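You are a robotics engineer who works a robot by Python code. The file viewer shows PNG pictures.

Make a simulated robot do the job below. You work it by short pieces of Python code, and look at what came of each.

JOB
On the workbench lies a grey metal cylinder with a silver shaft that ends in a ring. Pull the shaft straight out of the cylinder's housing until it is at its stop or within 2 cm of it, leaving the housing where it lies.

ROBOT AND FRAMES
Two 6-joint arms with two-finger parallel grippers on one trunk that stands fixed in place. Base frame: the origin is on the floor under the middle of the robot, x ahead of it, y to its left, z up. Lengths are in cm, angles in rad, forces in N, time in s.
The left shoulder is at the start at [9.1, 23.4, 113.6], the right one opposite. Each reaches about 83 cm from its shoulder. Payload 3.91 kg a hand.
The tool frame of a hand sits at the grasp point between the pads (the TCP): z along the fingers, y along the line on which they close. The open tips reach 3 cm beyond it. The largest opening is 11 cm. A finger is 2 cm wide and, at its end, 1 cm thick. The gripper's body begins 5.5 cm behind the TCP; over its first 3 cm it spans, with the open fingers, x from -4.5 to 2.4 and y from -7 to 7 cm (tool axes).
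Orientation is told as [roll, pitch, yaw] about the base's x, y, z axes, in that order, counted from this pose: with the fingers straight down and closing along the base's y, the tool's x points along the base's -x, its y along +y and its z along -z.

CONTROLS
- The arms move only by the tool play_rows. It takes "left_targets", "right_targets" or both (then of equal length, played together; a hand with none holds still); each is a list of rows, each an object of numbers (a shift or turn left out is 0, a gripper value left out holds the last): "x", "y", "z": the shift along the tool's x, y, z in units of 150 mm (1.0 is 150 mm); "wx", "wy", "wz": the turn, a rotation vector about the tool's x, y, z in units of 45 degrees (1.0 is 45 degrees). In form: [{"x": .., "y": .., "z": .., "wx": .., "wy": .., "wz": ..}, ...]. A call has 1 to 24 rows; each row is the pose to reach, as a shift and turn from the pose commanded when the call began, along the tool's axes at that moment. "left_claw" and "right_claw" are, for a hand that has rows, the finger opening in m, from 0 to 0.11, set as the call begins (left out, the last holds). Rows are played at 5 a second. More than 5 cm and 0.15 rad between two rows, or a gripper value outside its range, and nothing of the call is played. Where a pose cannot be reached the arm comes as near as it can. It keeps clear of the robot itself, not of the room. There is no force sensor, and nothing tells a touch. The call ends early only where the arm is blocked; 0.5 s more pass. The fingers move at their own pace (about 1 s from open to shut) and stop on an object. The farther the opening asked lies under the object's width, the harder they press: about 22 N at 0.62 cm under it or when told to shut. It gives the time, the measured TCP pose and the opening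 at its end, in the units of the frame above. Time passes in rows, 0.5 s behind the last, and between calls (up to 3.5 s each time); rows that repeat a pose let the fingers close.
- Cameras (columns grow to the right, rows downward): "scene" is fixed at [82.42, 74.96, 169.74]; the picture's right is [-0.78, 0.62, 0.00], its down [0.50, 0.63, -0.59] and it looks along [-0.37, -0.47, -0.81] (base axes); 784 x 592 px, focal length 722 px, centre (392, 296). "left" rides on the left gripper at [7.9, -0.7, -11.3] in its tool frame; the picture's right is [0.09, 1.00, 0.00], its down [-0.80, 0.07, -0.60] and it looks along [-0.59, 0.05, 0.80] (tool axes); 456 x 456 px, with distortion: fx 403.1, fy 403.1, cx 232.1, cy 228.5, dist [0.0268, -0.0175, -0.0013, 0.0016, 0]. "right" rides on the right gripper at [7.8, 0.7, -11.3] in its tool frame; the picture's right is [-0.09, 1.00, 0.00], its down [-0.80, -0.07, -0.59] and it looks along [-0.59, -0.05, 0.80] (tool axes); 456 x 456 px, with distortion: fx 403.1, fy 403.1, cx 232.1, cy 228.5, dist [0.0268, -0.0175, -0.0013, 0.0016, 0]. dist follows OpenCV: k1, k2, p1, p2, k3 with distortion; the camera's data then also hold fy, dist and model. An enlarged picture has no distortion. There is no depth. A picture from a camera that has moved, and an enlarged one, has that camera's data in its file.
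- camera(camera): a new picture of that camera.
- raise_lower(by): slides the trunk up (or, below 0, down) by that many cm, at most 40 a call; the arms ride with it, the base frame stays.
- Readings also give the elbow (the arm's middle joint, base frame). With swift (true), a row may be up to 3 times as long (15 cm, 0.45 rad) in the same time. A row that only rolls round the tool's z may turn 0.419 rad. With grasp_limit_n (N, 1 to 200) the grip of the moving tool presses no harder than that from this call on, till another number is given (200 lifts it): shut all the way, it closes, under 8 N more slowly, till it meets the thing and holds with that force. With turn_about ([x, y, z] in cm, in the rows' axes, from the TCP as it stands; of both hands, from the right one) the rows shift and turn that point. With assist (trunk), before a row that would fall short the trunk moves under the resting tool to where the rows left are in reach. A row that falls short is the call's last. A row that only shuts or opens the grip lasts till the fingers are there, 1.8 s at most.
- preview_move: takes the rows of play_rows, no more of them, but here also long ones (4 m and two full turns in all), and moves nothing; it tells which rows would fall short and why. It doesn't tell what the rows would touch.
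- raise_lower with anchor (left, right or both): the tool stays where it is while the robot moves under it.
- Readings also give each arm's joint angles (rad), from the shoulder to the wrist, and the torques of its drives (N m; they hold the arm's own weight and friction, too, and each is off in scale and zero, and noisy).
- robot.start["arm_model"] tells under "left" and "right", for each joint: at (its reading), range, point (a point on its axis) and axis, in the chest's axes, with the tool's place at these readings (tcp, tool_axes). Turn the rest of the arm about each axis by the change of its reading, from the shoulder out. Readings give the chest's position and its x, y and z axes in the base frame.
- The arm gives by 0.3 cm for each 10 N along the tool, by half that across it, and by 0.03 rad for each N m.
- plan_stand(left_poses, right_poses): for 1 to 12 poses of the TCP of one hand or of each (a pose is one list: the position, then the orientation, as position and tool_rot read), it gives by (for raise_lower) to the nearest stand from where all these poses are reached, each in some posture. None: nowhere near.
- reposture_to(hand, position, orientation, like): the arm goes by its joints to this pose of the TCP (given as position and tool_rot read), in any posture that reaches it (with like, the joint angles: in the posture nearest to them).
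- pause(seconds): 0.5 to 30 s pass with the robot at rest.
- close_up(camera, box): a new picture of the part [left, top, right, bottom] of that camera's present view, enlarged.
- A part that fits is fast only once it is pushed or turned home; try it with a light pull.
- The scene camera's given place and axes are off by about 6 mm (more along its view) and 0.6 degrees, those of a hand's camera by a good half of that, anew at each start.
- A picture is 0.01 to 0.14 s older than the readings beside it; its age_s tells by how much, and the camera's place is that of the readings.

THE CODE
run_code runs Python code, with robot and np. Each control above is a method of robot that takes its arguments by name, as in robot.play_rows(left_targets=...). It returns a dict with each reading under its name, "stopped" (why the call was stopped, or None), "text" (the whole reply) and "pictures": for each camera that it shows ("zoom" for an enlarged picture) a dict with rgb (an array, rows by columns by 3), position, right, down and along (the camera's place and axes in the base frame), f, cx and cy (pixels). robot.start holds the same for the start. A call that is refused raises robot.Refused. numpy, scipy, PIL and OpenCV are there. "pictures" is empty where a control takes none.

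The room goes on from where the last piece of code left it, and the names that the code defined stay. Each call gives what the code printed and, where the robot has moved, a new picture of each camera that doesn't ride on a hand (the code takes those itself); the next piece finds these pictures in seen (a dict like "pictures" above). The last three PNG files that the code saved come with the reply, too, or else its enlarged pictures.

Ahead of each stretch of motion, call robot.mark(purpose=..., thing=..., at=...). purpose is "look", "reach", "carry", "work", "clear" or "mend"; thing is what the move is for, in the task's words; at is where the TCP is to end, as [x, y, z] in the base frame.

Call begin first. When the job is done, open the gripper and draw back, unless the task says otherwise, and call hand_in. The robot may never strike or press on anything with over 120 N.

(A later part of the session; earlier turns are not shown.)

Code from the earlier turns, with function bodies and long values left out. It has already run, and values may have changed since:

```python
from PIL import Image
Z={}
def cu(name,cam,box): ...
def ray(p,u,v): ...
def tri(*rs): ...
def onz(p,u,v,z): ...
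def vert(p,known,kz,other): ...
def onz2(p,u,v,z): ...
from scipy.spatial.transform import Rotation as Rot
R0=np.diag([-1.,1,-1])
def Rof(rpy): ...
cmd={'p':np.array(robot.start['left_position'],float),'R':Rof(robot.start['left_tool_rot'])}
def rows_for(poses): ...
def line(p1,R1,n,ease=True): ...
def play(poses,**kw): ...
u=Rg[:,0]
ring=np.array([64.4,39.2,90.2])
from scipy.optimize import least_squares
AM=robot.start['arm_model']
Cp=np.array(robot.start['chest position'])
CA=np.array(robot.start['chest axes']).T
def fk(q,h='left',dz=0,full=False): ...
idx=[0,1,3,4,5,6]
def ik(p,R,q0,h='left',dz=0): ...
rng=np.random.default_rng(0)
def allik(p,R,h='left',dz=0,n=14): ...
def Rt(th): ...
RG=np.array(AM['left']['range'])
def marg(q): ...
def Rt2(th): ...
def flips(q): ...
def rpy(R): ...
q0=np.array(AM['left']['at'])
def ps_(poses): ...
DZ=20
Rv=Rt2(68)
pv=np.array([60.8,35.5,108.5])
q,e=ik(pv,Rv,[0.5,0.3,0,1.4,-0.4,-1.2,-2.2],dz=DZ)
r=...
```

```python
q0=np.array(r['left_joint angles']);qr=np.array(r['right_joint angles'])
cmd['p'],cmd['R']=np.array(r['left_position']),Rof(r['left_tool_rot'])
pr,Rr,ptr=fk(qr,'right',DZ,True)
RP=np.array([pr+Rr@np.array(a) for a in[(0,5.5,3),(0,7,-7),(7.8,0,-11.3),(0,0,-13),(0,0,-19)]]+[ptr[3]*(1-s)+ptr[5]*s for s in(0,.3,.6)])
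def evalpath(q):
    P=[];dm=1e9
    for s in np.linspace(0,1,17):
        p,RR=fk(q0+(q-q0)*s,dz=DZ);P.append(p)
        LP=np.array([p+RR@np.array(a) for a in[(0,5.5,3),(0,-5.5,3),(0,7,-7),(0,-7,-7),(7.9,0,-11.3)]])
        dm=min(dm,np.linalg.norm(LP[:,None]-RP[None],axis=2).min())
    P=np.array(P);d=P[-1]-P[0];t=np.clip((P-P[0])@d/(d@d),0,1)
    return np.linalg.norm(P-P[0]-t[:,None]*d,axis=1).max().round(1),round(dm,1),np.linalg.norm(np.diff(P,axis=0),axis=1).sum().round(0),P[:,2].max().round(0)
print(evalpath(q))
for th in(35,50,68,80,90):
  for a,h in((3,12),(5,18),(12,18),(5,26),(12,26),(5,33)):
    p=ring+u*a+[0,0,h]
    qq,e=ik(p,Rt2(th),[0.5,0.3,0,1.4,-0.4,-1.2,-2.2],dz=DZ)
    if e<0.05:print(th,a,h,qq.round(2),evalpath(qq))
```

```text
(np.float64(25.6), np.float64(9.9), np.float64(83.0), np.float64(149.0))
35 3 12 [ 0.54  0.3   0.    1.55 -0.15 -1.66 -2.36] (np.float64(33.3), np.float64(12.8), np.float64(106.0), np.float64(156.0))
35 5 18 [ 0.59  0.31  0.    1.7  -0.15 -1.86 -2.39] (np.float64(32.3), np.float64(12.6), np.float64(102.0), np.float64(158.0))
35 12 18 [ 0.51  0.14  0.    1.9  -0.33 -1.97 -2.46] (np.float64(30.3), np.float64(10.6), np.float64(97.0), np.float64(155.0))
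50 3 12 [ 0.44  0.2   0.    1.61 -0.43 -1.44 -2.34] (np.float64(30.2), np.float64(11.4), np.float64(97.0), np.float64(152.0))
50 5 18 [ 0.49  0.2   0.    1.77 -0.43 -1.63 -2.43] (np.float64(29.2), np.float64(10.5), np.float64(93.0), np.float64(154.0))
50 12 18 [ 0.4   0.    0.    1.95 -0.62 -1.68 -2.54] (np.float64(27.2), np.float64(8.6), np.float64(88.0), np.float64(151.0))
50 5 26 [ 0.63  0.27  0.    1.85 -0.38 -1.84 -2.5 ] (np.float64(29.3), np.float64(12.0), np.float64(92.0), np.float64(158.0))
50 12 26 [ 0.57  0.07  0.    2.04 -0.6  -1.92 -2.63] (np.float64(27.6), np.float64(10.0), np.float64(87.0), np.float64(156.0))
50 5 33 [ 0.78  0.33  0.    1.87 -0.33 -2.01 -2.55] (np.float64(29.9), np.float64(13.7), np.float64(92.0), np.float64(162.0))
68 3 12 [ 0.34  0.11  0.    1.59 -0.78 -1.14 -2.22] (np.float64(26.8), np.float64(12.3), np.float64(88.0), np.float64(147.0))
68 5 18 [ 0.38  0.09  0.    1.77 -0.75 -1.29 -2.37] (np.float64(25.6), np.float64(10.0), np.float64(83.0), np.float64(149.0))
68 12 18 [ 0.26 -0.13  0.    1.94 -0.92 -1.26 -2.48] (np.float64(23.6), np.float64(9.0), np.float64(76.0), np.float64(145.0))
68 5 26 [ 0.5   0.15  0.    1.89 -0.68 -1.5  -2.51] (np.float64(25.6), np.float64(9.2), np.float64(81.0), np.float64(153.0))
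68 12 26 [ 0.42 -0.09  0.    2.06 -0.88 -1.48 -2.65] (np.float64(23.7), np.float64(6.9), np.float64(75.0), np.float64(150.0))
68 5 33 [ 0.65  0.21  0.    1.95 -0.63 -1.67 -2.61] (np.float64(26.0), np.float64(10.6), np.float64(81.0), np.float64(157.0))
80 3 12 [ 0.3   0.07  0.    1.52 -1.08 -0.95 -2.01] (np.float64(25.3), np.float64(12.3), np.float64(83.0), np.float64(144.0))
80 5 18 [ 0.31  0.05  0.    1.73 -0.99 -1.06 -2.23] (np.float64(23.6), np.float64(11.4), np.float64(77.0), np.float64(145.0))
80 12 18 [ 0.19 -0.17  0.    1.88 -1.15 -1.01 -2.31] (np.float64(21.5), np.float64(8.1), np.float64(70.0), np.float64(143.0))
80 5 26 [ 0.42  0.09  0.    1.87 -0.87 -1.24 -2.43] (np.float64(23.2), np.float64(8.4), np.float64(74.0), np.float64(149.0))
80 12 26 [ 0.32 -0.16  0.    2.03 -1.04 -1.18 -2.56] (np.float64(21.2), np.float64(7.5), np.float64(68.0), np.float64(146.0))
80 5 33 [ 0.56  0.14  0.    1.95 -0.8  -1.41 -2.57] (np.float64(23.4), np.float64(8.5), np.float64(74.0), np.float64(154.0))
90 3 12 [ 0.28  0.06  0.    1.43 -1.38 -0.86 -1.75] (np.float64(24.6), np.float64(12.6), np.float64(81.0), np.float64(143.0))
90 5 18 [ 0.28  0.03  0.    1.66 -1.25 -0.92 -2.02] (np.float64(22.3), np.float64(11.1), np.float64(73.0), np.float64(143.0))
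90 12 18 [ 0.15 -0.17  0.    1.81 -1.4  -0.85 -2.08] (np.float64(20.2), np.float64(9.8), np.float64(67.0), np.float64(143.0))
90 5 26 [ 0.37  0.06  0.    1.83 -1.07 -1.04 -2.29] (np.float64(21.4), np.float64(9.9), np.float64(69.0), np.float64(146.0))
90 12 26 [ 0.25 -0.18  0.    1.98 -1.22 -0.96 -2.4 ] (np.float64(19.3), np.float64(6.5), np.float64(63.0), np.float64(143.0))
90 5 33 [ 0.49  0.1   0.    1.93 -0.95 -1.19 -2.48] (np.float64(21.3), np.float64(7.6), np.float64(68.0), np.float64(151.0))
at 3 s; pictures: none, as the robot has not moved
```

```python
# fast vectorised FK
_m=AM['left'];_ax=np.array(_m['axis'],float);_ax[idx]/=np.linalg.norm(_ax[idx],axis=1)[:,None];_pt=np.array(_m['point']);_at=np.array(_m['at'])
def fkv(Q,dz=DZ):
    n=len(Q);R=np.tile(np.eye(3),(n,1,1));t=np.zeros((n,3));el=None
    for i in idx:
        if i==3:el=R@_pt[3]+t
        Ri=Rot.from_rotvec(np.outer(Q[:,i]-_at[i],_ax[i])).as_matrix()
        t=t+np.einsum('nij,nj->ni',R,_pt[i]-Ri@_pt[i]);R=R@Ri
    off=Cp+[0,0,dz]
    return (R@np.array(_m['tcp'])+t)@CA.T+off,CA@R@np.array(_m['tool_axes']).T,el@CA.T+off
qv,e=ik(pv,Rv,[0.5,0.3,0,1.4,-0.4,-1.2,-2.2],dz=DZ)
def mk(x,s):
    Q=q0+np.outer(s,qv-q0);C=x.reshape(3,6)
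    for k in range(3):Q[:,idx]+=np.outer(np.sin(np.pi*(k+1)*s),C[k])
    return Q
S=np.linspace(0,1,25)
def cost(x):
    Q=mk(x,S);P,R,E=fkv(Q)
    dp=np.diff(P,axis=0)/3.0
    dr=Rot.from_matrix(np.transpose(R[:-1],(0,2,1))@R[1:]).as_rotvec()/0.12
    dq=np.diff(Q,axis=0)[:,idx]/0.2
    lim=np.minimum(np.minimum(Q-RG[:,0],RG[:,1]-Q)[:,idx]-0.2,0)*20
    LP=P[:,None]+np.einsum('nij,kj->nki',R,np.array([(0,5.5,3),(0,-5.5,3),(0,7,-7),(0,-7,-7),(7.9,0,-11.3)]))
    dm=np.linalg.norm(LP[:,:,None]-RP[None,None],axis=3).min(axis=(1,2))
    return np.r_[dp.ravel(),dr.ravel(),dq.ravel(),lim.ravel(),np.minimum(dm-18,0),np.minimum(P[:,2]-107,0)]
sol=least_squares(cost,np.zeros(18));Q=mk(sol.x,S);P,R,E=fkv(Q)
dp=np.linalg.norm(np.diff(P,axis=0),axis=1);dr=Rot.from_matrix(np.transpose(R[:-1],(0,2,1))@R[1:]).magnitude()
print(dp.sum(),dr.sum(),dp.max(),dr.max())
for i in range(0,25,2):print(Q[i].round(2),P[i].round(1),R[i][:,2].round(2),E[i].round(0))
```

```text
53.41859995716545 3.9863021737155844 3.411843862593745 0.1791487885360018
[ 0.68  2.29  0.    2.15 -0.61  1.77 -2.54] [ 24.3  35.3 142.8] [ 0.  0. -1.] [  1.  50. 154.]
[ 0.52  2.16  0.    2.08 -0.63  1.57 -2.45] [ 30.4  34.5 140. ] [ 0.04 -0.24 -0.97] [  5.  53. 152.]
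[ 0.36  2.03  0.    2.02 -0.64  1.36 -2.39] [ 36.   34.  136.7] [ 0.11 -0.46 -0.88] [  8.  55. 149.]
[ 0.22  1.89  0.    1.98 -0.64  1.13 -2.34] [ 41.1  34.  133.2] [ 0.23 -0.64 -0.73] [ 10.  57. 144.]
[ 0.1   1.73  0.    1.95 -0.62  0.88 -2.32] [ 45.3  34.5 129.8] [ 0.39 -0.75 -0.54] [ 10.  58. 139.]
[ 0.    1.53  0.    1.94 -0.6   0.64 -2.34] [ 48.7  35.5 126.5] [ 0.57 -0.76 -0.31] [ 10.  59. 132.]
[-0.05  1.3   0.    1.95 -0.59  0.39 -2.38] [ 51.   36.7 123.3] [ 0.75 -0.66 -0.07] [  9.  57. 124.]
[-0.07  1.04  0.    1.96 -0.58  0.15 -2.43] [ 52.8  37.7 120.3] [ 0.88 -0.46  0.12] [  8.  54. 115.]
[-0.05  0.78  0.    1.97 -0.58 -0.09 -2.47] [ 54.4  38.5 117.6] [ 0.96 -0.18  0.21] [  8.  48. 108.]
[ 0.01  0.54  0.    1.96 -0.61 -0.34 -2.49] [ 56.4  38.9 114.9] [0.97 0.11 0.19] [ 10.  42. 103.]
[ 0.11  0.35  0.    1.92 -0.65 -0.63 -2.48] [ 58.5  38.8 112.3] [0.93 0.37 0.06] [ 14.  35. 101.]
[ 0.24  0.2   0.    1.86 -0.7  -0.96 -2.44] [ 60.2  37.9 110. ] [ 0.82  0.55 -0.14] [ 18.  30. 100.]
[ 0.38  0.09  0.    1.78 -0.75 -1.3  -2.38] [ 60.8  35.5 108.5] [ 0.65  0.66 -0.37] [ 23.  26. 101.]
at 3 s; pictures: none, as the robot has not moved
```

```python
Rv=Rt2(80);pv=np.array([60.6,35.4,109.5])
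qv,e=ik(pv,Rv,[0.5,0.3,0,1.4,-0.4,-1.2,-2.2],dz=DZ);print(qv.round(2),e)
def cost(x):
    Q=mk(x,S);P,R,E=fkv(Q)
    dp=np.diff(P,axis=0)/3.5
    dr=Rot.from_matrix(np.transpose(R[:-1],(0,2,1))@R[1:]).as_rotvec()/WR
    dq=np.diff(Q,axis=0)[:,idx]/0.2
    lim=np.minimum(np.minimum(Q-RG[:,0],RG[:,1]-Q)[:,idx]-0.2,0)*20
    LP=P[:,None]+np.einsum('nij,kj->nki',R,np.array([(0,5.5,3),(0,-5.5,3),(0,7,-7),(0,-7,-7),(7.9,0,-11.3)]))
    dm=np.linalg.norm(LP[:,:,None]-RP[None,None],axis=3).min(axis=(1,2))
    return np.r_[dp.ravel(),dr.ravel(),dq.ravel(),lim.ravel(),np.minimum(dm-18,0),np.minimum(P[:,2]-108,0)]
for WR in(0.12,0.08,0.06):
    sol=least_squares(cost,np.zeros(18));Q=mk(sol.x,S);P,R,E=fkv(Q)
    dp=np.linalg.norm(np.diff(P,axis=0),axis=1);dr=Rot.from_matrix(np.transpose(R[:-1],(0,2,1))@R[1:]).magnitude()
    print(WR,dp.sum(),dr.sum(),dp.max(),dr.max())
    if dr.sum()<3.5:break
for i in range(0,25,2):print(Q[i].round(2),P[i].round(1),R[i][:,2].round(2),E[i].round(0))
```

```text
[ 0.32  0.04  0.    1.76 -0.98 -1.09 -2.27] 2.8338234026185486e-11
0.12 52.53033806725392 3.853986585230694 3.4685673115479037 0.17155585402316692
0.08 55.00683449245431 3.814750336344929 3.6925074709208197 0.1654027599924176
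0.06 58.436001291423665 3.786320232459693 3.864711959900445 0.16274609139235904
[ 0.68  2.29  0.    2.15 -0.61  1.77 -2.54] [ 24.3  35.3 142.8] [ 0.  0. -1.] [  1.  50. 154.]
[ 0.5   2.18  0.    2.07 -0.66  1.54 -2.43] [ 31.5  35.  140. ] [ 0.09 -0.22 -0.97] [  5.  52. 153.]
[ 0.33  2.05  0.    2.   -0.71  1.29 -2.34] [ 38.   35.4 136.5] [ 0.2  -0.41 -0.89] [  8.  54. 150.]
[ 0.17  1.92  0.    1.95 -0.73  1.04 -2.28] [ 43.5  36.4 132.5] [ 0.34 -0.55 -0.77] [ 10.  56. 146.]
[ 0.04  1.77  0.    1.92 -0.74  0.79 -2.25] [ 47.6  38.  128.4] [ 0.51 -0.62 -0.6 ] [ 10.  58. 140.]
[-0.06  1.59  0.    1.9  -0.74  0.55 -2.26] [ 50.3  39.8 124.4] [ 0.67 -0.62 -0.4 ] [  9.  59. 134.]
[-0.12  1.38  0.    1.89 -0.72  0.33 -2.29] [ 51.8  41.6 120.5] [ 0.82 -0.53 -0.2 ] [  8.  58. 126.]
[-0.14  1.14  0.    1.89 -0.7   0.13 -2.34] [ 52.7  42.9 116.8] [ 0.93 -0.37 -0.03] [  7.  55. 118.]
[-0.12  0.88  0.    1.88 -0.7  -0.06 -2.37] [ 53.7  43.3 113.6] [ 0.99 -0.15  0.08] [  6.  51. 111.]
[-0.06  0.64  0.    1.87 -0.73 -0.27 -2.39] [ 55.4  42.9 111.1] [0.99 0.1  0.12] [  8.  44. 105.]
[ 0.05  0.42  0.    1.84 -0.79 -0.51 -2.37] [ 57.5  41.6 109.5] [0.93 0.35 0.09] [ 12.  38. 101.]
[ 0.18  0.22  0.    1.8  -0.87 -0.79 -2.33] [ 59.5  39.3 109. ] [ 0.83  0.56 -0.02] [ 16.  31. 100.]
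[ 0.32  0.04  0.    1.76 -0.98 -1.09 -2.27] [ 60.6  35.4 109.5] [ 0.69  0.7  -0.17] [ 21.  24. 101.]
at 3 s; pictures: none, as the robot has not moved
```

```python
WR=0.09;sol=least_squares(cost,np.zeros(18))
def pathposes(s):
    Q=mk(sol.x,s);P,R,E=fkv(Q)
    P0,Rr0,_=fkv(q0[None]);off=cmd['p']-P0[0]
    return [(P[i]+off*(1-s[i]),Rot.from_matrix(R[i]).as_matrix()) for i in range(len(s))]
tt=np.linspace(0,1,25);vel=np.minimum(1,np.minimum(np.arange(1,25),np.arange(24,0,-1))/3.);ss=np.cumsum(vel)/vel.sum()
PP=pathposes(ss)
print(robot.preview_move(left_targets=rows_for(PP))['text'])
Rg=Rt2(35)
test=pathposes(np.linspace(0,1,17)[1:])+[(ring-Rg[:,2]*9,Rg),(ring,Rg)]+[(ring+u*s,Rg) for s in(10,16,20,22,24,26)]
print(robot.preview_move(left_targets=rows_for(test))['text'])
Pp=np.array([p for p,_ in PP]);Rp=np.array([x for _,x in PP])
print(np.linalg.norm(np.diff(Pp,axis=0),axis=1).round(1),Rot.from_matrix(np.transpose(Rp[:-1],(0,2,1))@Rp[1:]).magnitude().round(2))
```

```text
left hand would fall short: row 20 (row 20: joint 6 at its end (1 is at the shoulder); short by 1.4 cm and 5.69 rad; another posture of the arm reaches the last pose; with assist the robot looks for a place from which the rows are in reach)
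left hand would fall short: row 14, 22, 23, 24 (row 14: joint 6 at its end (1 is at the shoulder); short by 1.8 cm and 5.637 rad; no clear posture reaches the last pose from here; it does with the tool turned by [-0.297, -0.297, -0.297] rad about the base axes; with assist the robot looks for a place from which the rows are in reach)
[2.6 3.9 3.8 3.7 3.5 3.3 3.1 2.8 2.6 2.4 2.3 2.1 2.  1.9 1.7 1.6 1.5 1.4
 1.3 1.3 1.4 1.2 0.7] [0.1  0.15 0.16 0.17 0.17 0.17 0.17 0.17 0.18 0.18 0.18 0.18 0.18 0.18
 0.18 0.18 0.18 0.18 0.18 0.18 0.18 0.12 0.06]
at 3 s; pictures: scene
```

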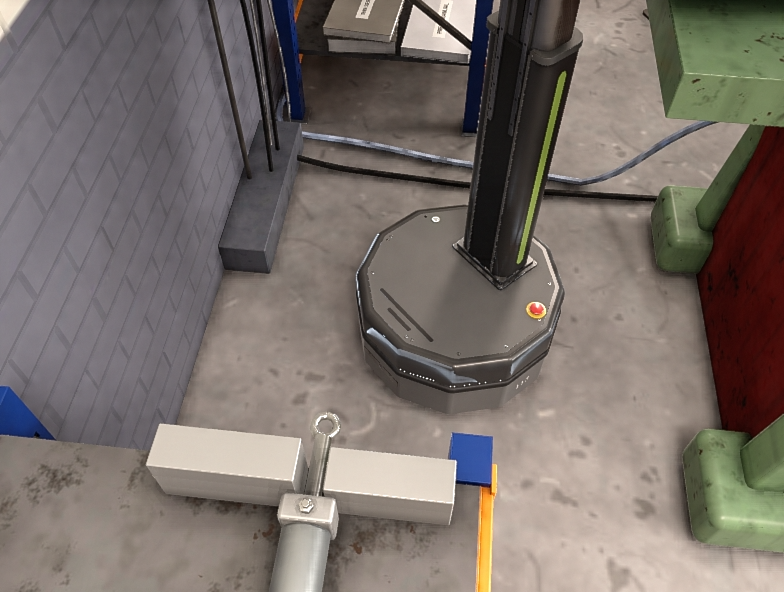

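```python
def rows_for(poses):
    out=[];prev=np.zeros(3)
    for p,R in poses:
        d=cmd['R'].T@(np.array(p)-cmd['p'])/15.
        w=Rot.from_matrix(cmd['R'].T@R).as_rotvec();n=np.linalg.norm(w)
        if n>1e-6:
            w2=w*(1-2*np.pi/n)
            if np.linalg.norm(w2-prev)<np.linalg.norm(w-prev):w=w2
        prev=w;w=w/(np.pi/4)
        out.append(dict(x=float(d[0]),y=float(d[1]),z=float(d[2]),wx=float(w[0]),wy=float(w[1]),wz=float(w[2])))
    return out
print(robot.preview_move(left_targets=rows_for(PP))['text'])
for th in(15,25,35,45):
    Rg=Rt2(th)
    test=pathposes(np.linspace(0,1,15)[1:])+[(ring-Rg[:,2]*9,Rg),(ring,Rg)]+[(ring+u*s,Rg) for s in(10,14,16,18,20,22,24,26)]
    print(th,robot.preview_move(left_targets=rows_for(test))['text'])
```

```text
every row is in reach
15 every row is in reach
25 left hand would fall short: row 24 (row 24: the arm would meet the robot's body; short by 2.2 cm and 0.0 rad; no clear posture reaches the last pose from here; it does with the tool turned by [-0.175, -0.175, -0.105] rad about the base axes; with assist the robot looks for a place from which the rows are in reach)
35 left hand would fall short: row 22, 23, 24 (row 22: the arm would meet the robot's body; short by 0.9 cm and 0.0 rad; no clear posture reaches the last pose from here; it does with the tool turned by [-0.297, -0.297, -0.297] rad about the base axes; with assist the robot looks for a place from which the rows are in reach)
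45 left hand would fall short: row 21, 22, 23, 24 (row 21: the arm would meet the robot's body; short by 1.2 cm and 0.0 rad; no clear posture reaches the last pose from here; it does with the tool turned by [-0.454, 0.07, -0.262] rad about the base axes; with assist the robot looks for a place from which the rows are in reach)
at 3 s; pictures: scene
```

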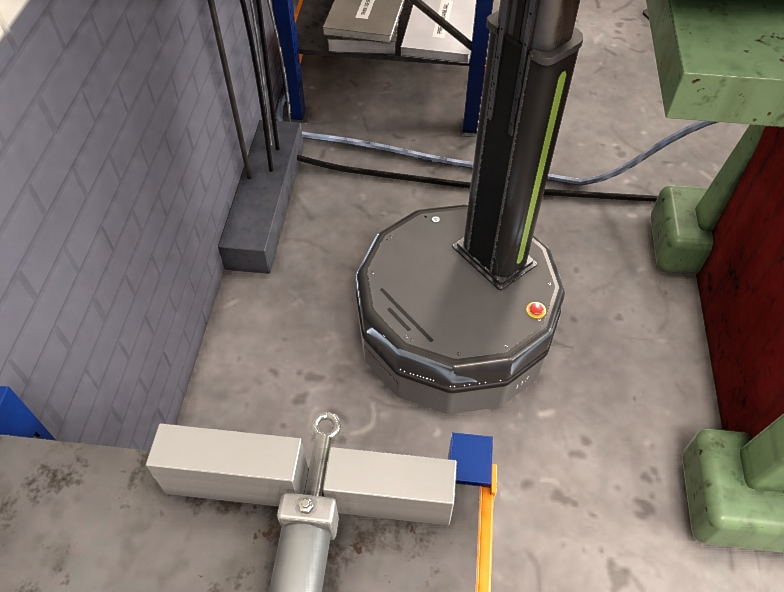

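```python
sf=np.linspace(0,1,401);PF=pathposes(sf);RF=np.array([x for _,x in PF])
ang=np.r_[0,np.cumsum(Rot.from_matrix(np.transpose(RF[:-1],(0,2,1))@RF[1:]).magnitude())]
steps=np.r_[0.11,[0.146]*22,0.11];ss=np.interp(np.cumsum(steps),ang,sf)
PP=pathposes(ss);print(ss[-1],PP[-1][0].round(1),PP[-1][1][:,2].round(2))
pvw=robot.preview_move(left_targets=rows_for(PP))['text'];print(pvw)
def snap(name,cam='left'):
    p=robot.camera(camera=cam)['pictures'][cam];Z[name]=p;Image.fromarray(p['rgb']).save(name+'.png');return p
if 'every row' in pvw:
    robot.mark(purpose='reach',thing='ring of the shaft',at=[64.4,39.2,90.5])
    r=play(PP,left_claw=0.075)
    cu('v1z','left',[0,0,456,456])
```

```text
0.8976225779937209 [ 59.9  38.7 110.6] [0.86 0.51 0.05]
left hand would fall short: row 10, 11, 12, 13, 14, 15, 16, 17, 18, 19, 20, 21, 22, 23, 24 (row 10: joint 6 at its end (1 is at the shoulder); short by 2.0 cm and 0.122 rad; another posture of the arm reaches the last pose; with assist the robot looks for a place from which the rows are in reach)
at 3 s; pictures: scene
```

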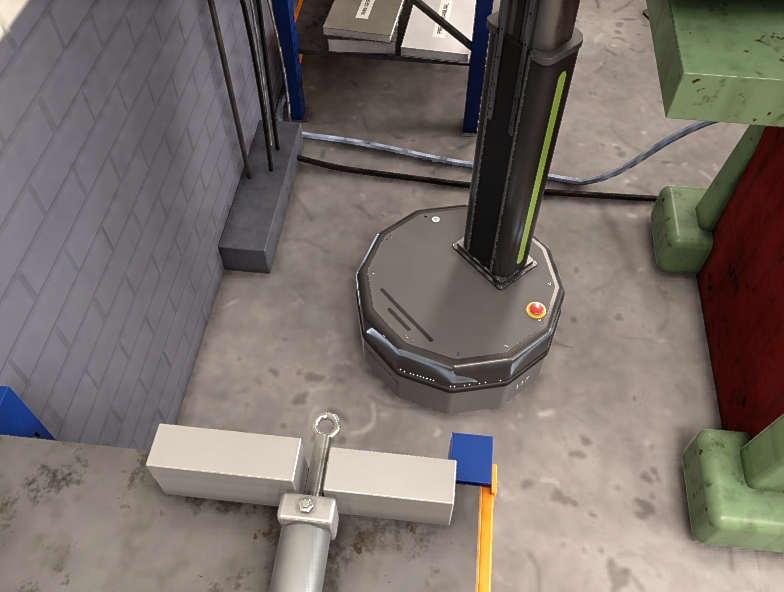

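```python
for s in(0.7,0.75,0.8,0.85,0.9,0.95):
    qq=mk(sol.x,np.array([s]))[0];p,RR=fk(qq,dz=DZ)
    # where the hand camera's axis meets the bench
    c=p+RR@np.array([7.9,-0.7,-11.3]);a=RR@np.array([-0.59,0.05,0.8]);hit=c+a*(92-c[2])/a[2]
    print(s,qq.round(2),p.round(1),RR[:,2].round(2),RR[:,0].round(2),[float(x) for x in evalpath(qq)],hit.round(0))
```

```text
0.7 [-0.03  0.71  0.    1.89 -0.8  -0.1  -2.35] [ 55.9  40.1 115.1] [ 0.97 -0.1   0.21] [-0.22 -0.64  0.74] [12.7, 13.2, 51.0, 143.0] [124.  60.  92.]
0.75 [ 0.01  0.57  0.    1.87 -0.82 -0.24 -2.36] [ 56.9  40.1 113.7] [0.97 0.07 0.21] [-0.14 -0.55  0.82] [14.3, 13.0, 55.0, 143.0] [112.  61.  92.]
0.8 [ 0.05  0.44  0.    1.86 -0.84 -0.38 -2.35] [ 58.   39.9 112.4] [0.95 0.23 0.19] [-0.07 -0.44  0.89] [15.9, 12.5, 59.0, 143.0] [99. 60. 92.]
0.85 [ 0.11  0.33  0.    1.84 -0.87 -0.55 -2.34] [ 59.   39.4 111.4] [0.91 0.38 0.13] [-0.01 -0.32  0.95] [17.6, 11.5, 63.0, 143.0] [90. 58. 92.]
0.9 [ 0.17  0.23  0.    1.82 -0.9  -0.72 -2.32] [ 59.9  38.6 110.6] [0.86 0.52 0.05] [ 0.05 -0.18  0.98] [19.4, 10.8, 67.0, 143.0] [82. 54. 92.]
0.95 [ 0.25  0.13  0.    1.79 -0.94 -0.9  -2.3 ] [ 60.4  37.3 109.9] [ 0.78  0.62 -0.05] [ 0.09 -0.03  1.  ] [21.4, 10.4, 71.0, 143.0] [77. 50. 92.]
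at 3 s; pictures: none, as the robot has not moved
```

```python
robot.mark(purpose='reach',thing='ring of the shaft',at=[64.4,39.2,90.5])
for s in(0.85,0.8,0.75):
    qq=mk(sol.x,np.array([s]))[0];p,RR=fk(qq,dz=DZ);RR=Rot.from_matrix(RR).as_matrix()
    try:
        r=robot.reposture_to(hand='left',position=[float(a) for a in p],orientation=[float(a) for a in rpy(RR)],like=[float(a) for a in qq])
    except robot.Refused as e:
        print(s,e);continue
    print(s,r['text'],r['stopped']);cmd['p'],cmd['R']=p.copy(),RR.copy()
    print(p.round(2),rpy(RR).round(3))
    cu('v1z','left',[0,0,456,456])
    break
```

```text
0.85 it found no way there; nothing moved
0.8 it found no way there; nothing moved
0.75 it found no way there; nothing moved
at 3 s; pictures: scene
```

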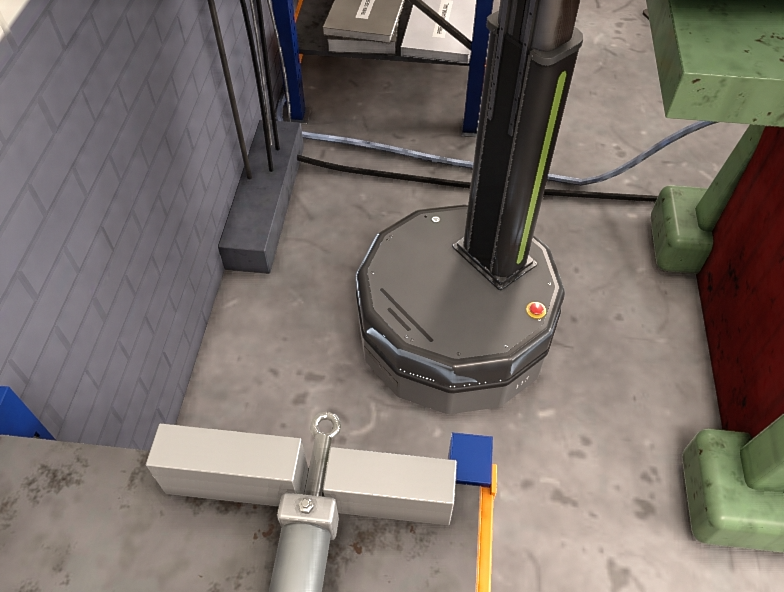

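```python
def jac(q):
    Q=np.tile(q,(7,1))
    for k,i in enumerate(idx):Q[k+1,i]+=1e-4
    P,R,_=fkv(Q)
    return np.array([np.r_[(P[k+1]-P[0])/30,Rot.from_matrix(R[k+1]@np.linalg.inv(R[0])).as_rotvec()]/1e-4 for k in range(6)]).T
for s in np.linspace(0,1,21):
    qq=mk(sol.x,np.array([s]))[0];J=jac(qq);p,RR=fk(qq,dz=DZ)
    print(round(s,2),qq.round(2),p.round(1),round(np.linalg.det(J),3),round(np.linalg.svd(J)[1][-1],3))
qe=mk(sol.x,np.array([0.8]))[0]
Q=q0+np.outer(np.linspace(0,0.45,10)[1:],qe-q0);P,R,E=fkv(Q)
print(P.round(1))
print(robot.preview_move(left_targets=rows_for([(P[i],Rot.from_matrix(R[i]).as_matrix()) for i in range(len(P))]))['text'])
```

```text
0.0 [ 0.68  2.29  0.    2.15 -0.61  1.77 -2.54] [ 24.3  35.3 142.8] 0.279 0.171
0.05 [ 0.58  2.21  0.    2.11 -0.63  1.65 -2.48] [ 28.4  34.9 141.2] 0.251 0.141
0.1 [ 0.49  2.13  0.    2.07 -0.66  1.52 -2.42] [ 32.2  34.7 139.4] 0.207 0.108
0.15 [ 0.4   2.05  0.    2.03 -0.68  1.38 -2.37] [ 35.9  34.7 137.5] 0.149 0.074
0.2 [ 0.31  1.96  0.    2.   -0.7   1.24 -2.33] [ 39.3  34.8 135.3] 0.08 0.039
0.25 [ 0.23  1.88  0.    1.97 -0.72  1.1  -2.29] [ 42.4  35.1 133.2] 0.005 0.003
0.3 [ 0.16  1.78  0.    1.95 -0.73  0.96 -2.27] [ 45.1  35.5 131. ] -0.069 0.034
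0.35 [ 0.09  1.68  0.    1.93 -0.74  0.81 -2.26] [ 47.5  36.1 128.8] -0.136 0.071
0.4 [ 0.04  1.56  0.    1.92 -0.75  0.67 -2.26] [ 49.4  36.8 126.7] -0.186 0.105
0.45 [-0.    1.44  0.    1.91 -0.75  0.53 -2.27] [ 51.   37.6 124.6] -0.214 0.128
0.5 [-0.03  1.3   0.    1.91 -0.76  0.4  -2.29] [ 52.2  38.4 122.5] -0.213 0.128
0.55 [-0.05  1.16  0.    1.91 -0.76  0.27 -2.31] [ 53.2  39.1 120.5] -0.181 0.104
0.6 [-0.06  1.01  0.    1.9  -0.77  0.15 -2.32] [ 54.1  39.6 118.6] -0.117 0.062
0.65 [-0.05  0.86  0.    1.9  -0.78  0.03 -2.34] [ 55.   40.  116.8] -0.024 0.012
0.7 [-0.03  0.71  0.    1.89 -0.8  -0.1  -2.35] [ 55.9  40.1 115.1] 0.098 0.045
0.75 [ 0.01  0.57  0.    1.87 -0.82 -0.24 -2.36] [ 56.9  40.1 113.7] 0.246 0.104
0.8 [ 0.05  0.44  0.    1.86 -0.84 -0.38 -2.35] [ 58.   39.9 112.4] 0.414 0.165
0.85 [ 0.11  0.33  0.    1.84 -0.87 -0.55 -2.34] [ 59.   39.4 111.4] 0.594 0.224
0.9 [ 0.17  0.23  0.    1.82 -0.9  -0.72 -2.32] [ 59.9  38.6 110.6] 0.775 0.28
0.95 [ 0.25  0.13  0.    1.79 -0.94 -0.9  -2.3 ] [ 60.4  37.3 109.9] 0.942 0.332
1.0 [ 0.32  0.04  0.    1.76 -0.98 -1.09 -2.27] [ 60.6  35.4 109.5] 1.078 0.379
[[ 27.3  34.2 141.7]
 [ 30.   33.1 140.7]
 [ 32.7  31.9 140. ]
 [ 35.2  30.7 139.4]
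 [ 37.6  29.6 139. ]
 [ 40.   28.8 138.7]
 [ 42.3  28.2 138.5]
 [ 44.5  27.9 138.3]
 [ 46.7  27.9 138. ]]
left hand would fall short: row 6 (row 6: the arm can't take that pose from this posture; short by 2.3 cm and 0.175 rad; another posture of the arm reaches the last pose; with assist the robot looks for a place from which the rows are in reach)
at 3 s; pictures: scene
```

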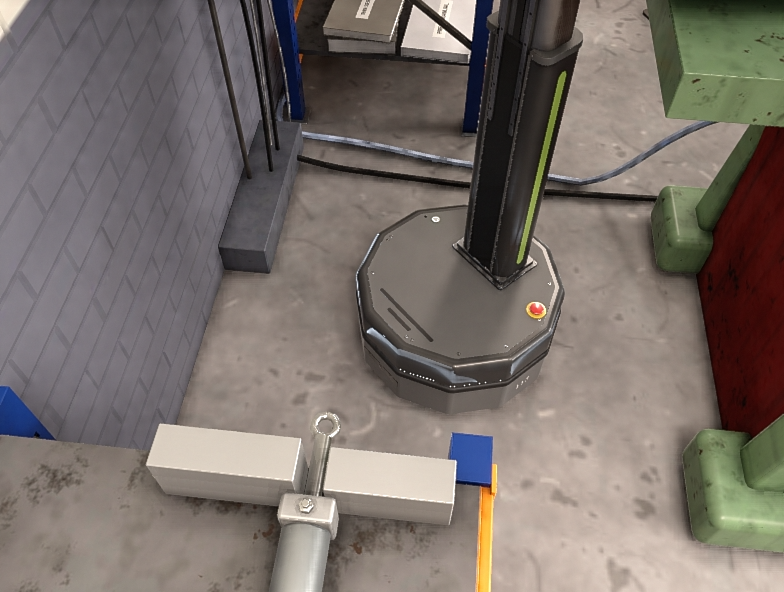

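```python
for s in(0.4,0.5,0.6,0.7,0.8,0.9,1.0):
    qq=mk(sol.x,np.array([s]))[0];p,RR=fk(qq,dz=DZ);RR=Rot.from_matrix(RR).as_matrix()
    print(s,p.round(1),rpy(RR).round(2),ps_([(p,RR)]),[float(x) for x in evalpath(qq)])
import inspect
try: print(inspect.signature(robot.reposture_to),robot.reposture_to.__doc__)
except Exception as e: print(e)
```

```text
0.4 [ 49.4  36.8 126.7] [-1.16  0.2   0.79] by: 0.0 [4.1, 17.1, 31.0, 143.0]
0.5 [ 52.2  38.4 122.5] [-1.43  0.37  0.95] by: 0.0 [6.8, 15.6, 38.0, 143.0]
0.6 [ 54.1  39.6 118.6] [-1.68  0.58  1.1 ] by: 0.0 [9.7, 14.2, 44.0, 143.0]
0.7 [ 55.9  40.1 115.1] [-1.88  0.83  1.24] by: 0.0 [12.7, 13.2, 51.0, 143.0]
0.8 [ 58.   39.9 112.4] [-2.01  1.11  1.41] by: 0.0 [15.9, 12.5, 59.0, 143.0]
0.9 [ 59.9  38.6 110.6] [-1.85  1.39  1.84] by: 0.0 [19.4, 10.8, 67.0, 143.0]
1.0 [ 60.6  35.4 109.5] [-0.    1.4  -2.35] by: 0.0 [23.4, 11.0, 76.0, 146.0]
(**given) None
at 3 s; pictures: scene
```

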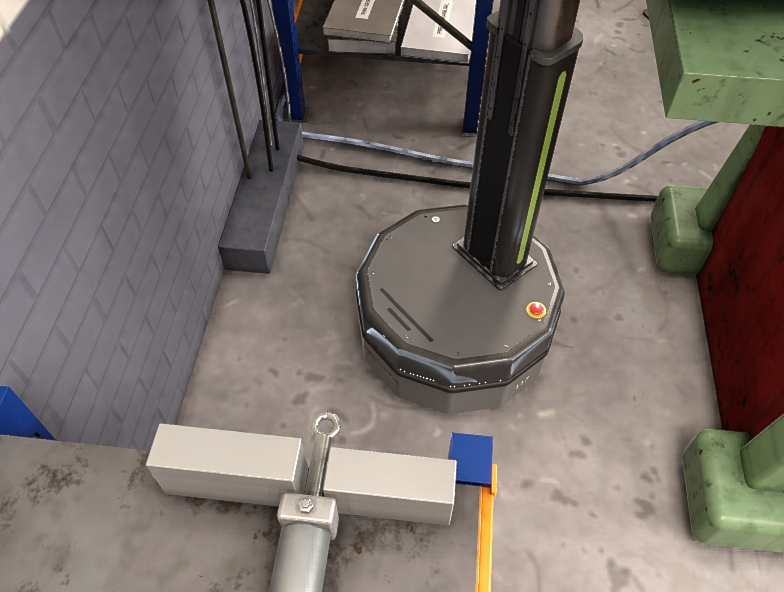

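```python
LPT=np.array([(0,5.5,3),(0,-5.5,3),(0,7,-7),(0,-7,-7),(7.9,0,-11.3)])
def ev(qe,qs=None):
    qs=q0 if qs is None else qs
    Q=qs+np.outer(np.linspace(0,1,21),qe-qs);P,R,E=fkv(Q)
    LP=P[:,None]+np.einsum('nij,kj->nki',R,LPT)
    dm=np.linalg.norm(LP[:,:,None]-RP[None,None],axis=3).min()
    d=P[-1]-P[0];t=np.clip((P-P[0])@d/(d@d),0,1)
    return np.linalg.norm(P-P[0]-t[:,None]*d,axis=1).max(),dm,P,R
tgt=ring-Rt2(35)[:,2]*10
cands=[]
for k in range(6000):
    qe=np.array([rng.uniform(-.4,.5),rng.uniform(.1,1.2),0,rng.uniform(1.2,2.1),rng.uniform(-1.2,0),rng.uniform(-1.1,-.35),-2.35])
    p,RR,_=fkv(qe[None])
    if p[0,2]<106 or np.linalg.norm(p[0]-tgt)>22:continue
    dev,dm,P,R=ev(qe)
    cands.append((dev,dm,np.linalg.norm(p[0]-tgt),qe,p[0],RR[0][:,2]))
print(len(cands))
for key in(lambda c:-c[1],lambda c:c[0]):
    for c in sorted(cands,key=key)[:6]:print(round(c[0],1),round(c[1],1),round(c[2],1),c[3].round(2),c[4].round(1),c[5].round(2))
    print()
```

```text
629
24.0 16.6 20.4 [ 0.37  0.59  0.    1.29 -0.28 -0.38 -2.35] [ 68.8  51.9 106.5] [ 0.93  0.34 -0.13]
24.4 16.3 21.3 [ 0.33  0.64  0.    1.35 -0.19 -0.46 -2.35] [ 67.1  53.6 106.6] [ 0.91  0.37 -0.18]
28.7 15.9 18.3 [ 0.49  0.39  0.    1.3  -0.75 -0.99 -2.35] [ 67.3  50.3 106. ] [ 0.62  0.75 -0.23]
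23.2 15.6 18.6 [ 0.33  0.58  0.    1.39 -0.26 -0.44 -2.35] [ 67.8  49.8 107.1] [ 0.94  0.33 -0.13]
23.8 15.4 16.7 [ 0.49  0.38  0.    1.24 -0.41 -0.39 -2.35] [ 73.9  40.8 106.5] [ 0.96  0.26 -0.11]
24.7 15.2 19.2 [ 0.45  0.51  0.    1.31 -0.24 -0.5  -2.35] [ 71.7  47.3 108. ] [ 0.93  0.34 -0.17]

13.8 11.7 20.4 [-0.01  0.47  0.    2.01 -1.1  -0.37 -2.35] [ 54.2  38.4 117.6] [0.92 0.18 0.35]
13.9 9.8 19.0 [ 0.09  0.2   0.    1.99 -0.93 -0.41 -2.35] [ 56.9  32.9 116.9] [0.92 0.26 0.3 ]
14.2 11.0 19.8 [ 0.06  0.46  0.    2.01 -0.58 -0.36 -2.35] [ 56.7  35.9 117.8] [0.96 0.1  0.26]
14.2 10.1 17.5 [ 0.    0.18  0.    2.09 -0.38 -0.42 -2.35] [ 54.8  30.  114.2] [0.98 0.13 0.15]
14.3 7.5 20.8 [ 0.16  0.24  0.    2.02 -0.41 -0.46 -2.35] [ 59.2  30.6 118.7] [0.97 0.13 0.22]
14.4 12.0 18.4 [-0.09  0.48  0.    2.04 -0.92 -0.36 -2.35] [ 52.4  38.2 114.7] [0.95 0.16 0.26]
at 3 s; pictures: none, as the robot has not moved
```

```python
def repo(qq):
    p,RR=fk(qq,dz=DZ);RR=Rot.from_matrix(RR).as_matrix()
    try:
        r=robot.reposture_to(hand='left',position=[float(a) for a in p],orientation=[float(a) for a in rpy(RR)],like=[float(a) for a in qq])
    except robot.Refused as e:
        print(qq.round(2),e);return None
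    print(r['text'],r['stopped']);cmd['p'],cmd['R']=p.copy(),RR.copy();print(p.round(2),rpy(RR).round(3));return r
Rv=Rt2(72);pv=np.array([60.8,35.6,108.5])
qv2,e=ik(pv,Rv,qv,dz=DZ)
for s in(0.5,0.45,0.4):
    qq=mk(sol.x,np.array([s]))[0];dev,dm,P,R=ev(qv2,qq);print(s,dev,dm,P[:,2].min())
robot.mark(purpose='reach',thing='ring of the shaft',at=[64.4,39.2,90.5])
for s in(0.5,0.45,0.4):
    r1=repo(mk(sol.x,np.array([s]))[0])
    if r1:break
if r1 and not r1['stopped'] and np.abs(np.array(r1['left_joint angles'])-mk(sol.x,np.array([s]))[0]).max()<0.3:
    r2=repo(qv2)
    cu('v1z','left',[0,0,456,456])
```

```text
0.5 9.504566625110268 23.112698793047436 108.49999999996506
0.45 10.814412715733564 21.893627596318517 108.49999999996504
0.4 12.105334011706875 19.974413908271917 108.49999999996506
time: 6.0
left_position: [52.14, 38.38, 122.49]
left_tool_rot: [-1.434, 0.37, 0.951]
left_gripper_width: 11.01
left_joint angles: [-0.056, 1.326, 0.0, 1.936, -0.709, 0.368, -2.327]
left_joint torques: [5.66, 13.68, 0.19, 1.36, 0.32, -0.42, 0.02]
left_elbow: [9.04, 57.57, 124.7]
right_position: [59.18, 10.93, 140.57]
right_tool_rot: [-0.003, 0.005, 0.0]
right_gripper_width: 10.98
right_joint angles: [2.077, -0.175, 0.0, 0.124, 0.482, -2.012, 0.628]
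right_joint torques: [17.85, 5.55, 0.13, 7.52, -0.1, -0.43, -0.47]
right_elbow: [36.31, -4.63, 149.02]
trunk travel left (down, up): [-82.8, 11.2]
chest position: [0.49, 0.41, 133.42]
chest axes: [[1.0, 0.0, -0.0038], [0.0, 1.0, -0.003], [0.0038, 0.003, 1.0]] None
[ 52.22  38.37 122.54] [-1.432  0.371  0.951]
[ 0.35  0.07  0.    1.77 -0.82 -1.22 -2.34] it found no way there; nothing moved
v1z (456, 456, 3) {'position': array([ 39.39,  39.5 , 127.6 ]), 'right': array([-0.3654, -0.2786, -0.8881]), 'down': array([-0.0515,  0.9588, -0.2796]), 'along': array([ 0.9294, -0.0564, -0.3647]), 'f': 405.7, 'cx': 232.6, 'cy': 227.9, 'age_s': 0.11}
at 6 s; pictures: scene, v1z.png
```

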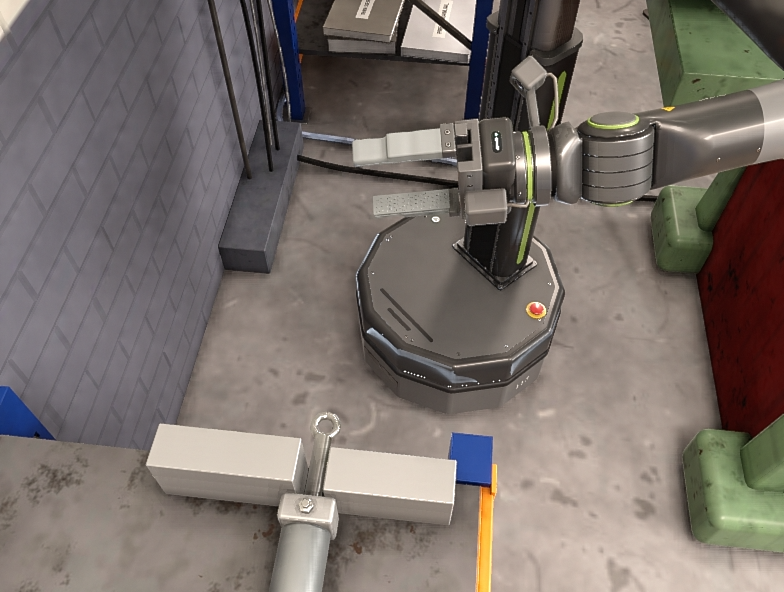

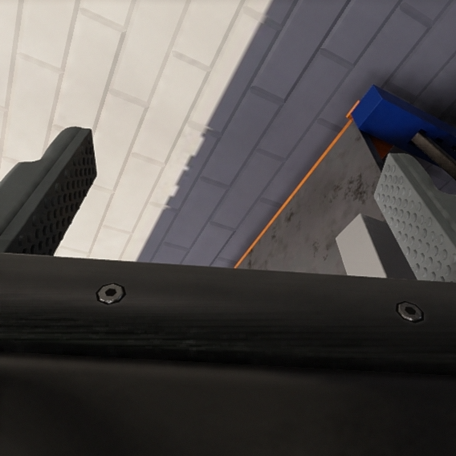

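```python
qc=np.array(r1['left_joint angles'])
cmd['p'],cmd['R']=np.array(r1['left_position']),Rof(r1['left_tool_rot'])
pm,Rm=fk(qc,dz=DZ);print(pm.round(2),cmd['p'],Rot.from_matrix(Rm.T@cmd['R']).as_rotvec().round(4))
def jpath(qa,qb,ss):
    Q=qa+np.outer(ss,qb-qa);P,R,E=fkv(Q);pa,Ra,_=fkv(qa[None])
    off=cmd['p']-pa[0];Ro=cmd['R']@np.linalg.inv(Ra[0])
    return [(P[i]+off,Rot.from_matrix(Ro@R[i]).as_matrix()) for i in range(len(ss))]
def stepinfo(PP):
    Pp=np.array([cmd['p']]+[p for p,_ in PP]);Rp=np.array([cmd['R']]+[x for _,x in PP])
    return np.linalg.norm(np.diff(Pp,axis=0),axis=1).max().round(2),Rot.from_matrix(np.transpose(Rp[:-1],(0,2,1))@Rp[1:]).magnitude().max().round(3)
Rg=Rt2(35)
for n in(16,18,19,20,21):
    vel=np.minimum(1,np.minimum(np.arange(1,n+1),np.arange(n,0,-1))/2.);ss=np.cumsum(vel)/vel.sum()
    PP=jpath(qc,qv2,ss)
    print(n,stepinfo(PP),robot.preview_move(left_targets=rows_for(PP+[(ring-Rg[:,2]*9,Rg),(ring,Rg),(ring+u*20,Rg)]))['text'])
```

```text
[ 51.66  37.99 122.72] [ 52.14  38.38 122.49] [-0.     -0.0013 -0.0048]
16 (np.float64(3.06), np.float64(0.155)) every row is in reach
18 (np.float64(2.73), np.float64(0.137)) every row is in reach
19 (np.float64(2.59), np.float64(0.129)) every row is in reach
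20 (np.float64(2.47), np.float64(0.123)) every row is in reach
21 (np.float64(2.35), np.float64(0.117)) every row is in reach
at 6 s; pictures: scene
```

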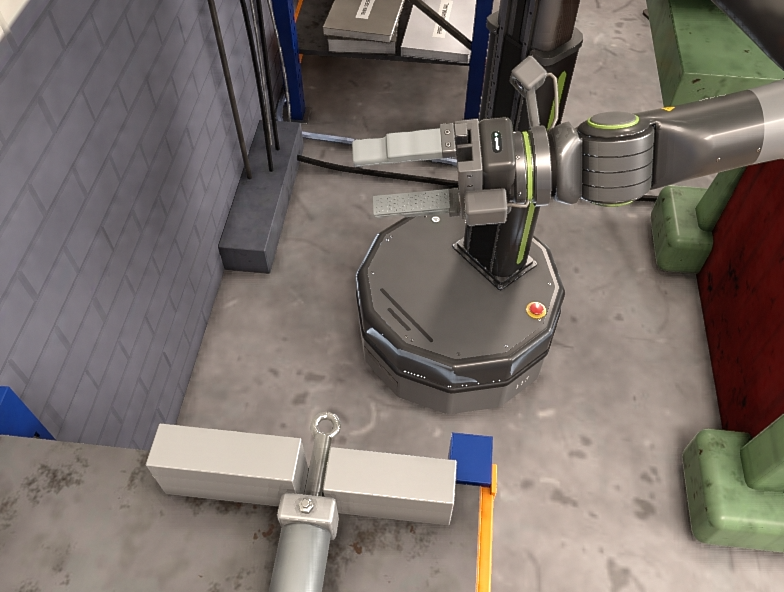

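```python
n=18;vel=np.minimum(1,np.minimum(np.arange(1,n+1),np.arange(n,0,-1))/2.);ss=np.cumsum(vel)/vel.sum()
PP=jpath(qc,qv2,ss)
robot.mark(purpose='reach',thing='ring of the shaft',at=[64.4,39.2,90.5])
r=play(PP,left_claw=0.075)
cu('v1z','left',[0,0,456,456]);
```

```text
time: 10.0
left_position: [61.23, 35.87, 108.4]
left_tool_rot: [0.002, 1.253, -2.347]
left_gripper_width: 7.5
left_joint angles: [0.351, 0.08, 0.0, 1.773, -0.815, -1.22, -2.339]
left_joint torques: [11.09, 2.19, 0.2, 5.22, -0.54, 0.67, -0.03]
left_elbow: [22.19, 25.87, 101.25]
right_position: [59.13, 10.92, 140.55]
right_tool_rot: [-0.003, 0.005, 0.0]
right_gripper_width: 10.98
right_joint angles: [2.079, -0.178, 0.0, 0.124, 0.482, -2.012, 0.632]
right_joint torques: [17.87, 5.32, 0.7, 7.85, -0.01, -0.41, -0.39]
right_elbow: [36.29, -4.58, 148.94]
left joints allow a turn about the tool's z of: [0.524, -5.236]
trunk travel left (down, up): [-82.8, 11.2]
chest position: [0.64, 0.16, 133.19]
chest axes: [[1.0, 0.0, -0.0045], [0.0, 1.0, -0.0015], [0.0045, 0.0015, 1.0]]
stopped None cmd [ 61.28  35.99 108.27]
v1z (456, 456, 3) {'position': array([ 54.99,  30.4 , 119.33]), 'right': array([ 0.7295, -0.6789,  0.0834]), 'down': array([-0.5218, -0.6312, -0.574 ]), 'along': array([ 0.4423,  0.3751, -0.8146]), 'f': 405.7, 'cx': 232.6, 'cy': 227.9, 'age_s': 0.132}
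at 10 s; pictures: scene, v1z.png
```

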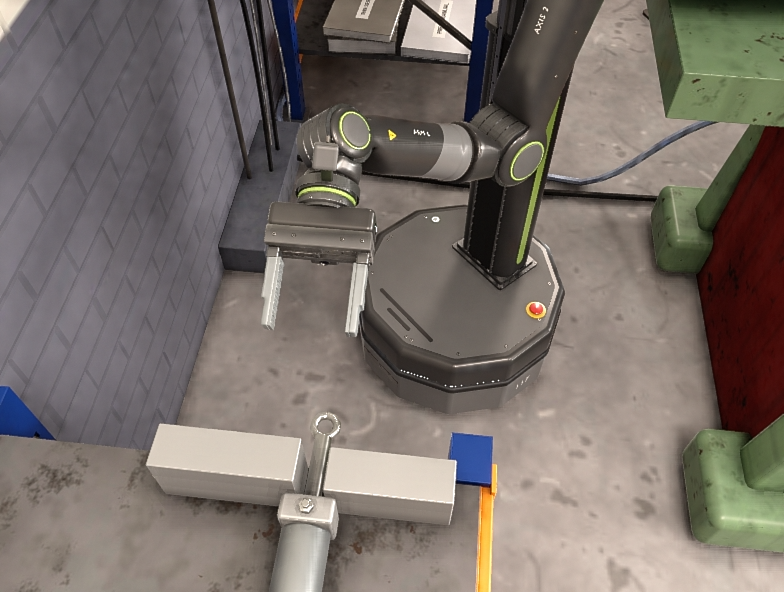

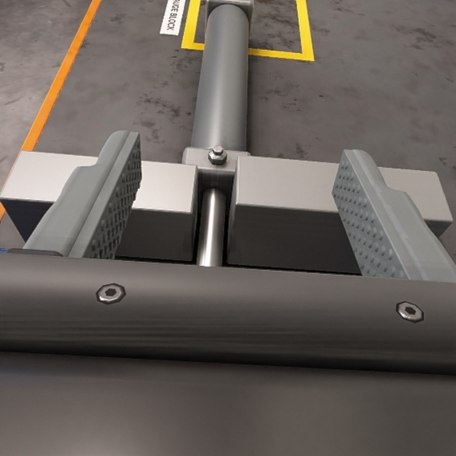

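```python
cu('v1a','left',[150,130,290,270]);cu('v1b','left',[150,0,310,160]);cu('s2','scene',[250,400,400,592]);
```

```text
v1a (456, 456, 3) {'position': array([ 54.99,  30.4 , 119.33]), 'right': array([ 0.7295, -0.6789,  0.0834]), 'down': array([-0.5218, -0.6312, -0.574 ]), 'along': array([ 0.4423,  0.3751, -0.8146]), 'f': 1313.6, 'cx': 267.5, 'cy': 320.4, 'age_s': 0.132}
v1b (456, 456, 3) {'position': array([ 54.99,  30.4 , 119.33]), 'right': array([ 0.7295, -0.6789,  0.0834]), 'down': array([-0.5218, -0.6312, -0.574 ]), 'along': array([ 0.4423,  0.3751, -0.8146]), 'f': 1151.1, 'cx': 234.1, 'cy': 648.9, 'age_s': 0.132}
s2 (592, 784, 3) {'position': array([ 82.42,  74.96, 169.74]), 'right': array([-0.784 ,  0.6207,  0.    ]), 'down': array([ 0.4997,  0.6311, -0.5933]), 'along': array([-0.3683, -0.4651, -0.805 ]), 'f': 2227.0, 'cx': 598.6, 'cy': -320.7, 'age_s': 0.139}
at 10 s; pictures: v1a.png, v1b.png, s2.png
```

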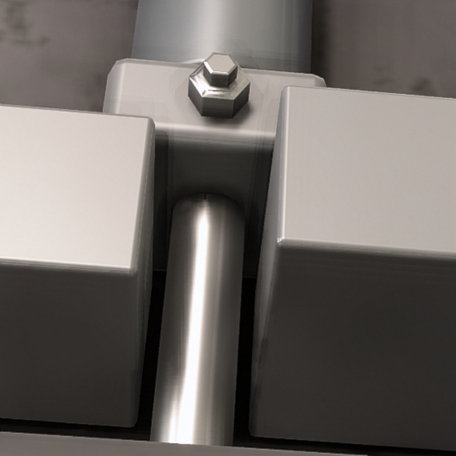

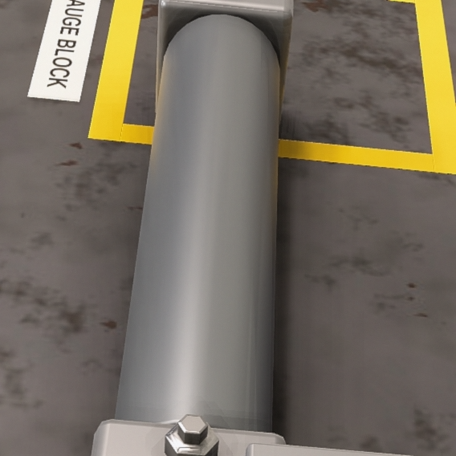

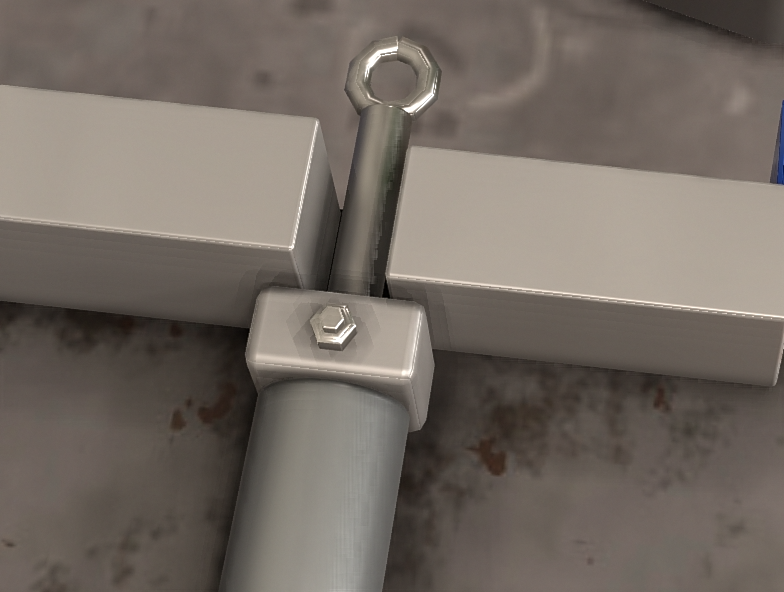

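```python
v=np.array([-0.712,0.702,0])
def uv(p):return np.array([p@u,p@v,p[2]]).round(2)
prs={'tall front':((317,119),(279,243)),'tall rear':((292,249),(285,87)),'low front':((411,147),(135,270)),'low rear':((388,275),(151,119)),'nipple':((333,316),(219,65))}
for k,(a,b) in prs.items():
    x,e=tri(ray(Z['s2'],*a),ray(Z['v1a'],*b));print(k,x,e,uv(x))
# hand camera only, on planes
for k,q_,z_ in(('tall front',(279,243),95.7),('tall rear',(285,87),95.7),('low front',(135,270),94.3),('low rear',(151,119),94.3),('shaft near',(192,440),90.4),('shaft far',(209,225),90.4)):
    print(k,uv(onz(Z['v1a'],*q_,z_)))
for k,q_,z_ in(('barrel far top',(223,16),93.2),('barrel far mid',(221,62),90.4),('barrel near top',(195,424),93.2)):
    print(k,uv(onz(Z['v1b'],*q_,z_)))
print('ring scene',uv(onz(Z['s_ring'],365,151,90.4)))
```

```text
tall front [68.86 41.98 96.95] [0.14, 0.14] [-78.24 -19.56  96.95]
tall rear [72.25 45.41 96.91] [0.11, 0.11] [-83.06 -19.56  96.91]
low front [66.61 44.27 95.51] [0.07, 0.07] [-78.29 -16.35  95.51]
low rear [69.97 47.66 95.45] [0.1, 0.1] [-83.06 -16.36  95.45]
nipple [72.33 47.8  95.76] [0.1, 0.1] [-84.82 -17.94  95.76]
tall front [-79.22 -19.51  95.7 ]
tall rear [-84.27 -19.54  95.7 ]
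low front [-79.2 -16.2  94.3]
low rear [-84.13 -16.19  94.3 ]
shaft near [-76.91 -17.84  90.4 ]
shaft far [-83.94 -17.89  90.4 ]
barrel far top [-113.89  -17.94   93.2 ]
barrel far mid [-115.21  -18.02   90.4 ]
barrel near top [-87.53 -17.96  93.2 ]
ring scene [-73.26 -18.27  90.4 ]
at 10 s; pictures: none, as the robot has not moved
```

```python
def P3(uu,vv,zz):
    return np.linalg.solve(np.array([u,v,[0,0,1]]),[uu,vv,zz])
ring=P3(-73.9,-17.9,91.2);print(ring)
for th in(12,15,18,22):
    Rg=Rt2(th);pre=ring-Rg[:,2]*8.5
    print(th,robot.preview_move(left_targets=rows_for(line(pre,Rg,4)+[(ring,Rg)]+[(ring+u*s,Rg) for s in(5,10,15,20,22,24,26,28,30)]))['text'][:200])
Rg=Rt2(15);pre=ring-Rg[:,2]*8.5
PP=line(pre,Rg,11);print(stepinfo(PP))
t=robot.preview_move(left_targets=rows_for(PP))['text'];print(t)
if 'every row' in t:
    robot.mark(purpose='reach',thing='ring of the shaft',at=[float(a) for a in ring.round(1)])
    r=play(PP,left_claw=0.065)
    cu('v2z','left',[0,0,456,456]);cu('v2a','left',[130,30,330,230])
```

```text
[64.63121053 40.05330755 91.2       ]
12 left hand would fall short: row 14 (row 14: the arm would meet the robot's body; short by 1.4 cm and 0.0 rad; the last pose is in reach with the trunk moved by 10.0 cm; with assist the robot looks for
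15 left hand would fall short: row 13, 14 (row 13: the arm would meet the robot's body; short by 0.5 cm and 0.0 rad; no clear posture reaches the last pose from here; it does with the tool turned by [-0.
18 left hand would fall short: row 13, 14 (row 13: the arm would meet the robot's body; short by 1.3 cm and 0.0 rad; no clear posture reaches the last pose from here; it does with the tool turned by [-0.
22 left hand would fall short: row 12, 13, 14 (row 12: the arm would meet the robot's body; short by 0.6 cm and 0.0 rad; no clear posture reaches the last pose from here; it does with the tool turned by 
(np.float64(1.34), np.float64(0.141))
every row is in reach
time: 13.2
left_position: [63.25, 38.49, 99.46]
left_tool_rot: [-0.002, 0.256, -2.347]
left_gripper_width: 6.5
left_joint angles: [0.646, 0.41, 0.0, 1.288, 0.208, -1.758, -2.353]
left_joint torques: [15.5, 6.32, 0.21, 4.74, -0.27, 0.2, -0.02]
left_elbow: [31.39, 35.37, 109.64]
right_position: [59.22, 10.96, 140.58]
right_tool_rot: [-0.003, 0.005, 0.0]
right_gripper_width: 10.98
right_joint angles: [2.08, -0.176, 0.0, 0.124, 0.483, -2.012, 0.632]
right_joint torques: [17.83, 5.45, 0.84, 8.31, -0.03, -0.46, -0.32]
right_elbow: [36.29, -4.58, 148.94]
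left joints allow a turn about the tool's z of: [0.524, -5.236]
trunk travel left (down, up): [-82.8, 11.2]
chest position: [0.58, 0.23, 133.36]
chest axes: [[1.0, 0.0, -0.005], [0.0, 1.0, -0.0021], [0.005, 0.0021, 1.0]]
stopped None cmd [63.09 38.49 99.41]
v2z (456, 456, 3) {'position': array([ 66.01,  42.36, 112.5 ]), 'right': array([ 0.7699, -0.6378,  0.0218]), 'down': array([-0.5988, -0.7102,  0.3701]), 'along': array([-0.2206, -0.2979, -0.9287]), 'f': 405.7, 'cx': 232.6, 'cy': 227.9, 'age_s': 0.137}
v2a (456, 456, 3) {'position': array([ 66.01,  42.36, 112.5 ]), 'right': array([ 0.7699, -0.6378,  0.0218]), 'down': array([-0.5988, -0.7102,  0.3701]), 'along': array([-0.2206, -0.2979, -0.9287]), 'f': 920.3, 'cx': 232.9, 'cy': 451.2, 'age_s': 0.137}
at 13 s; pictures: scene, v2z.png, v2a.png
```

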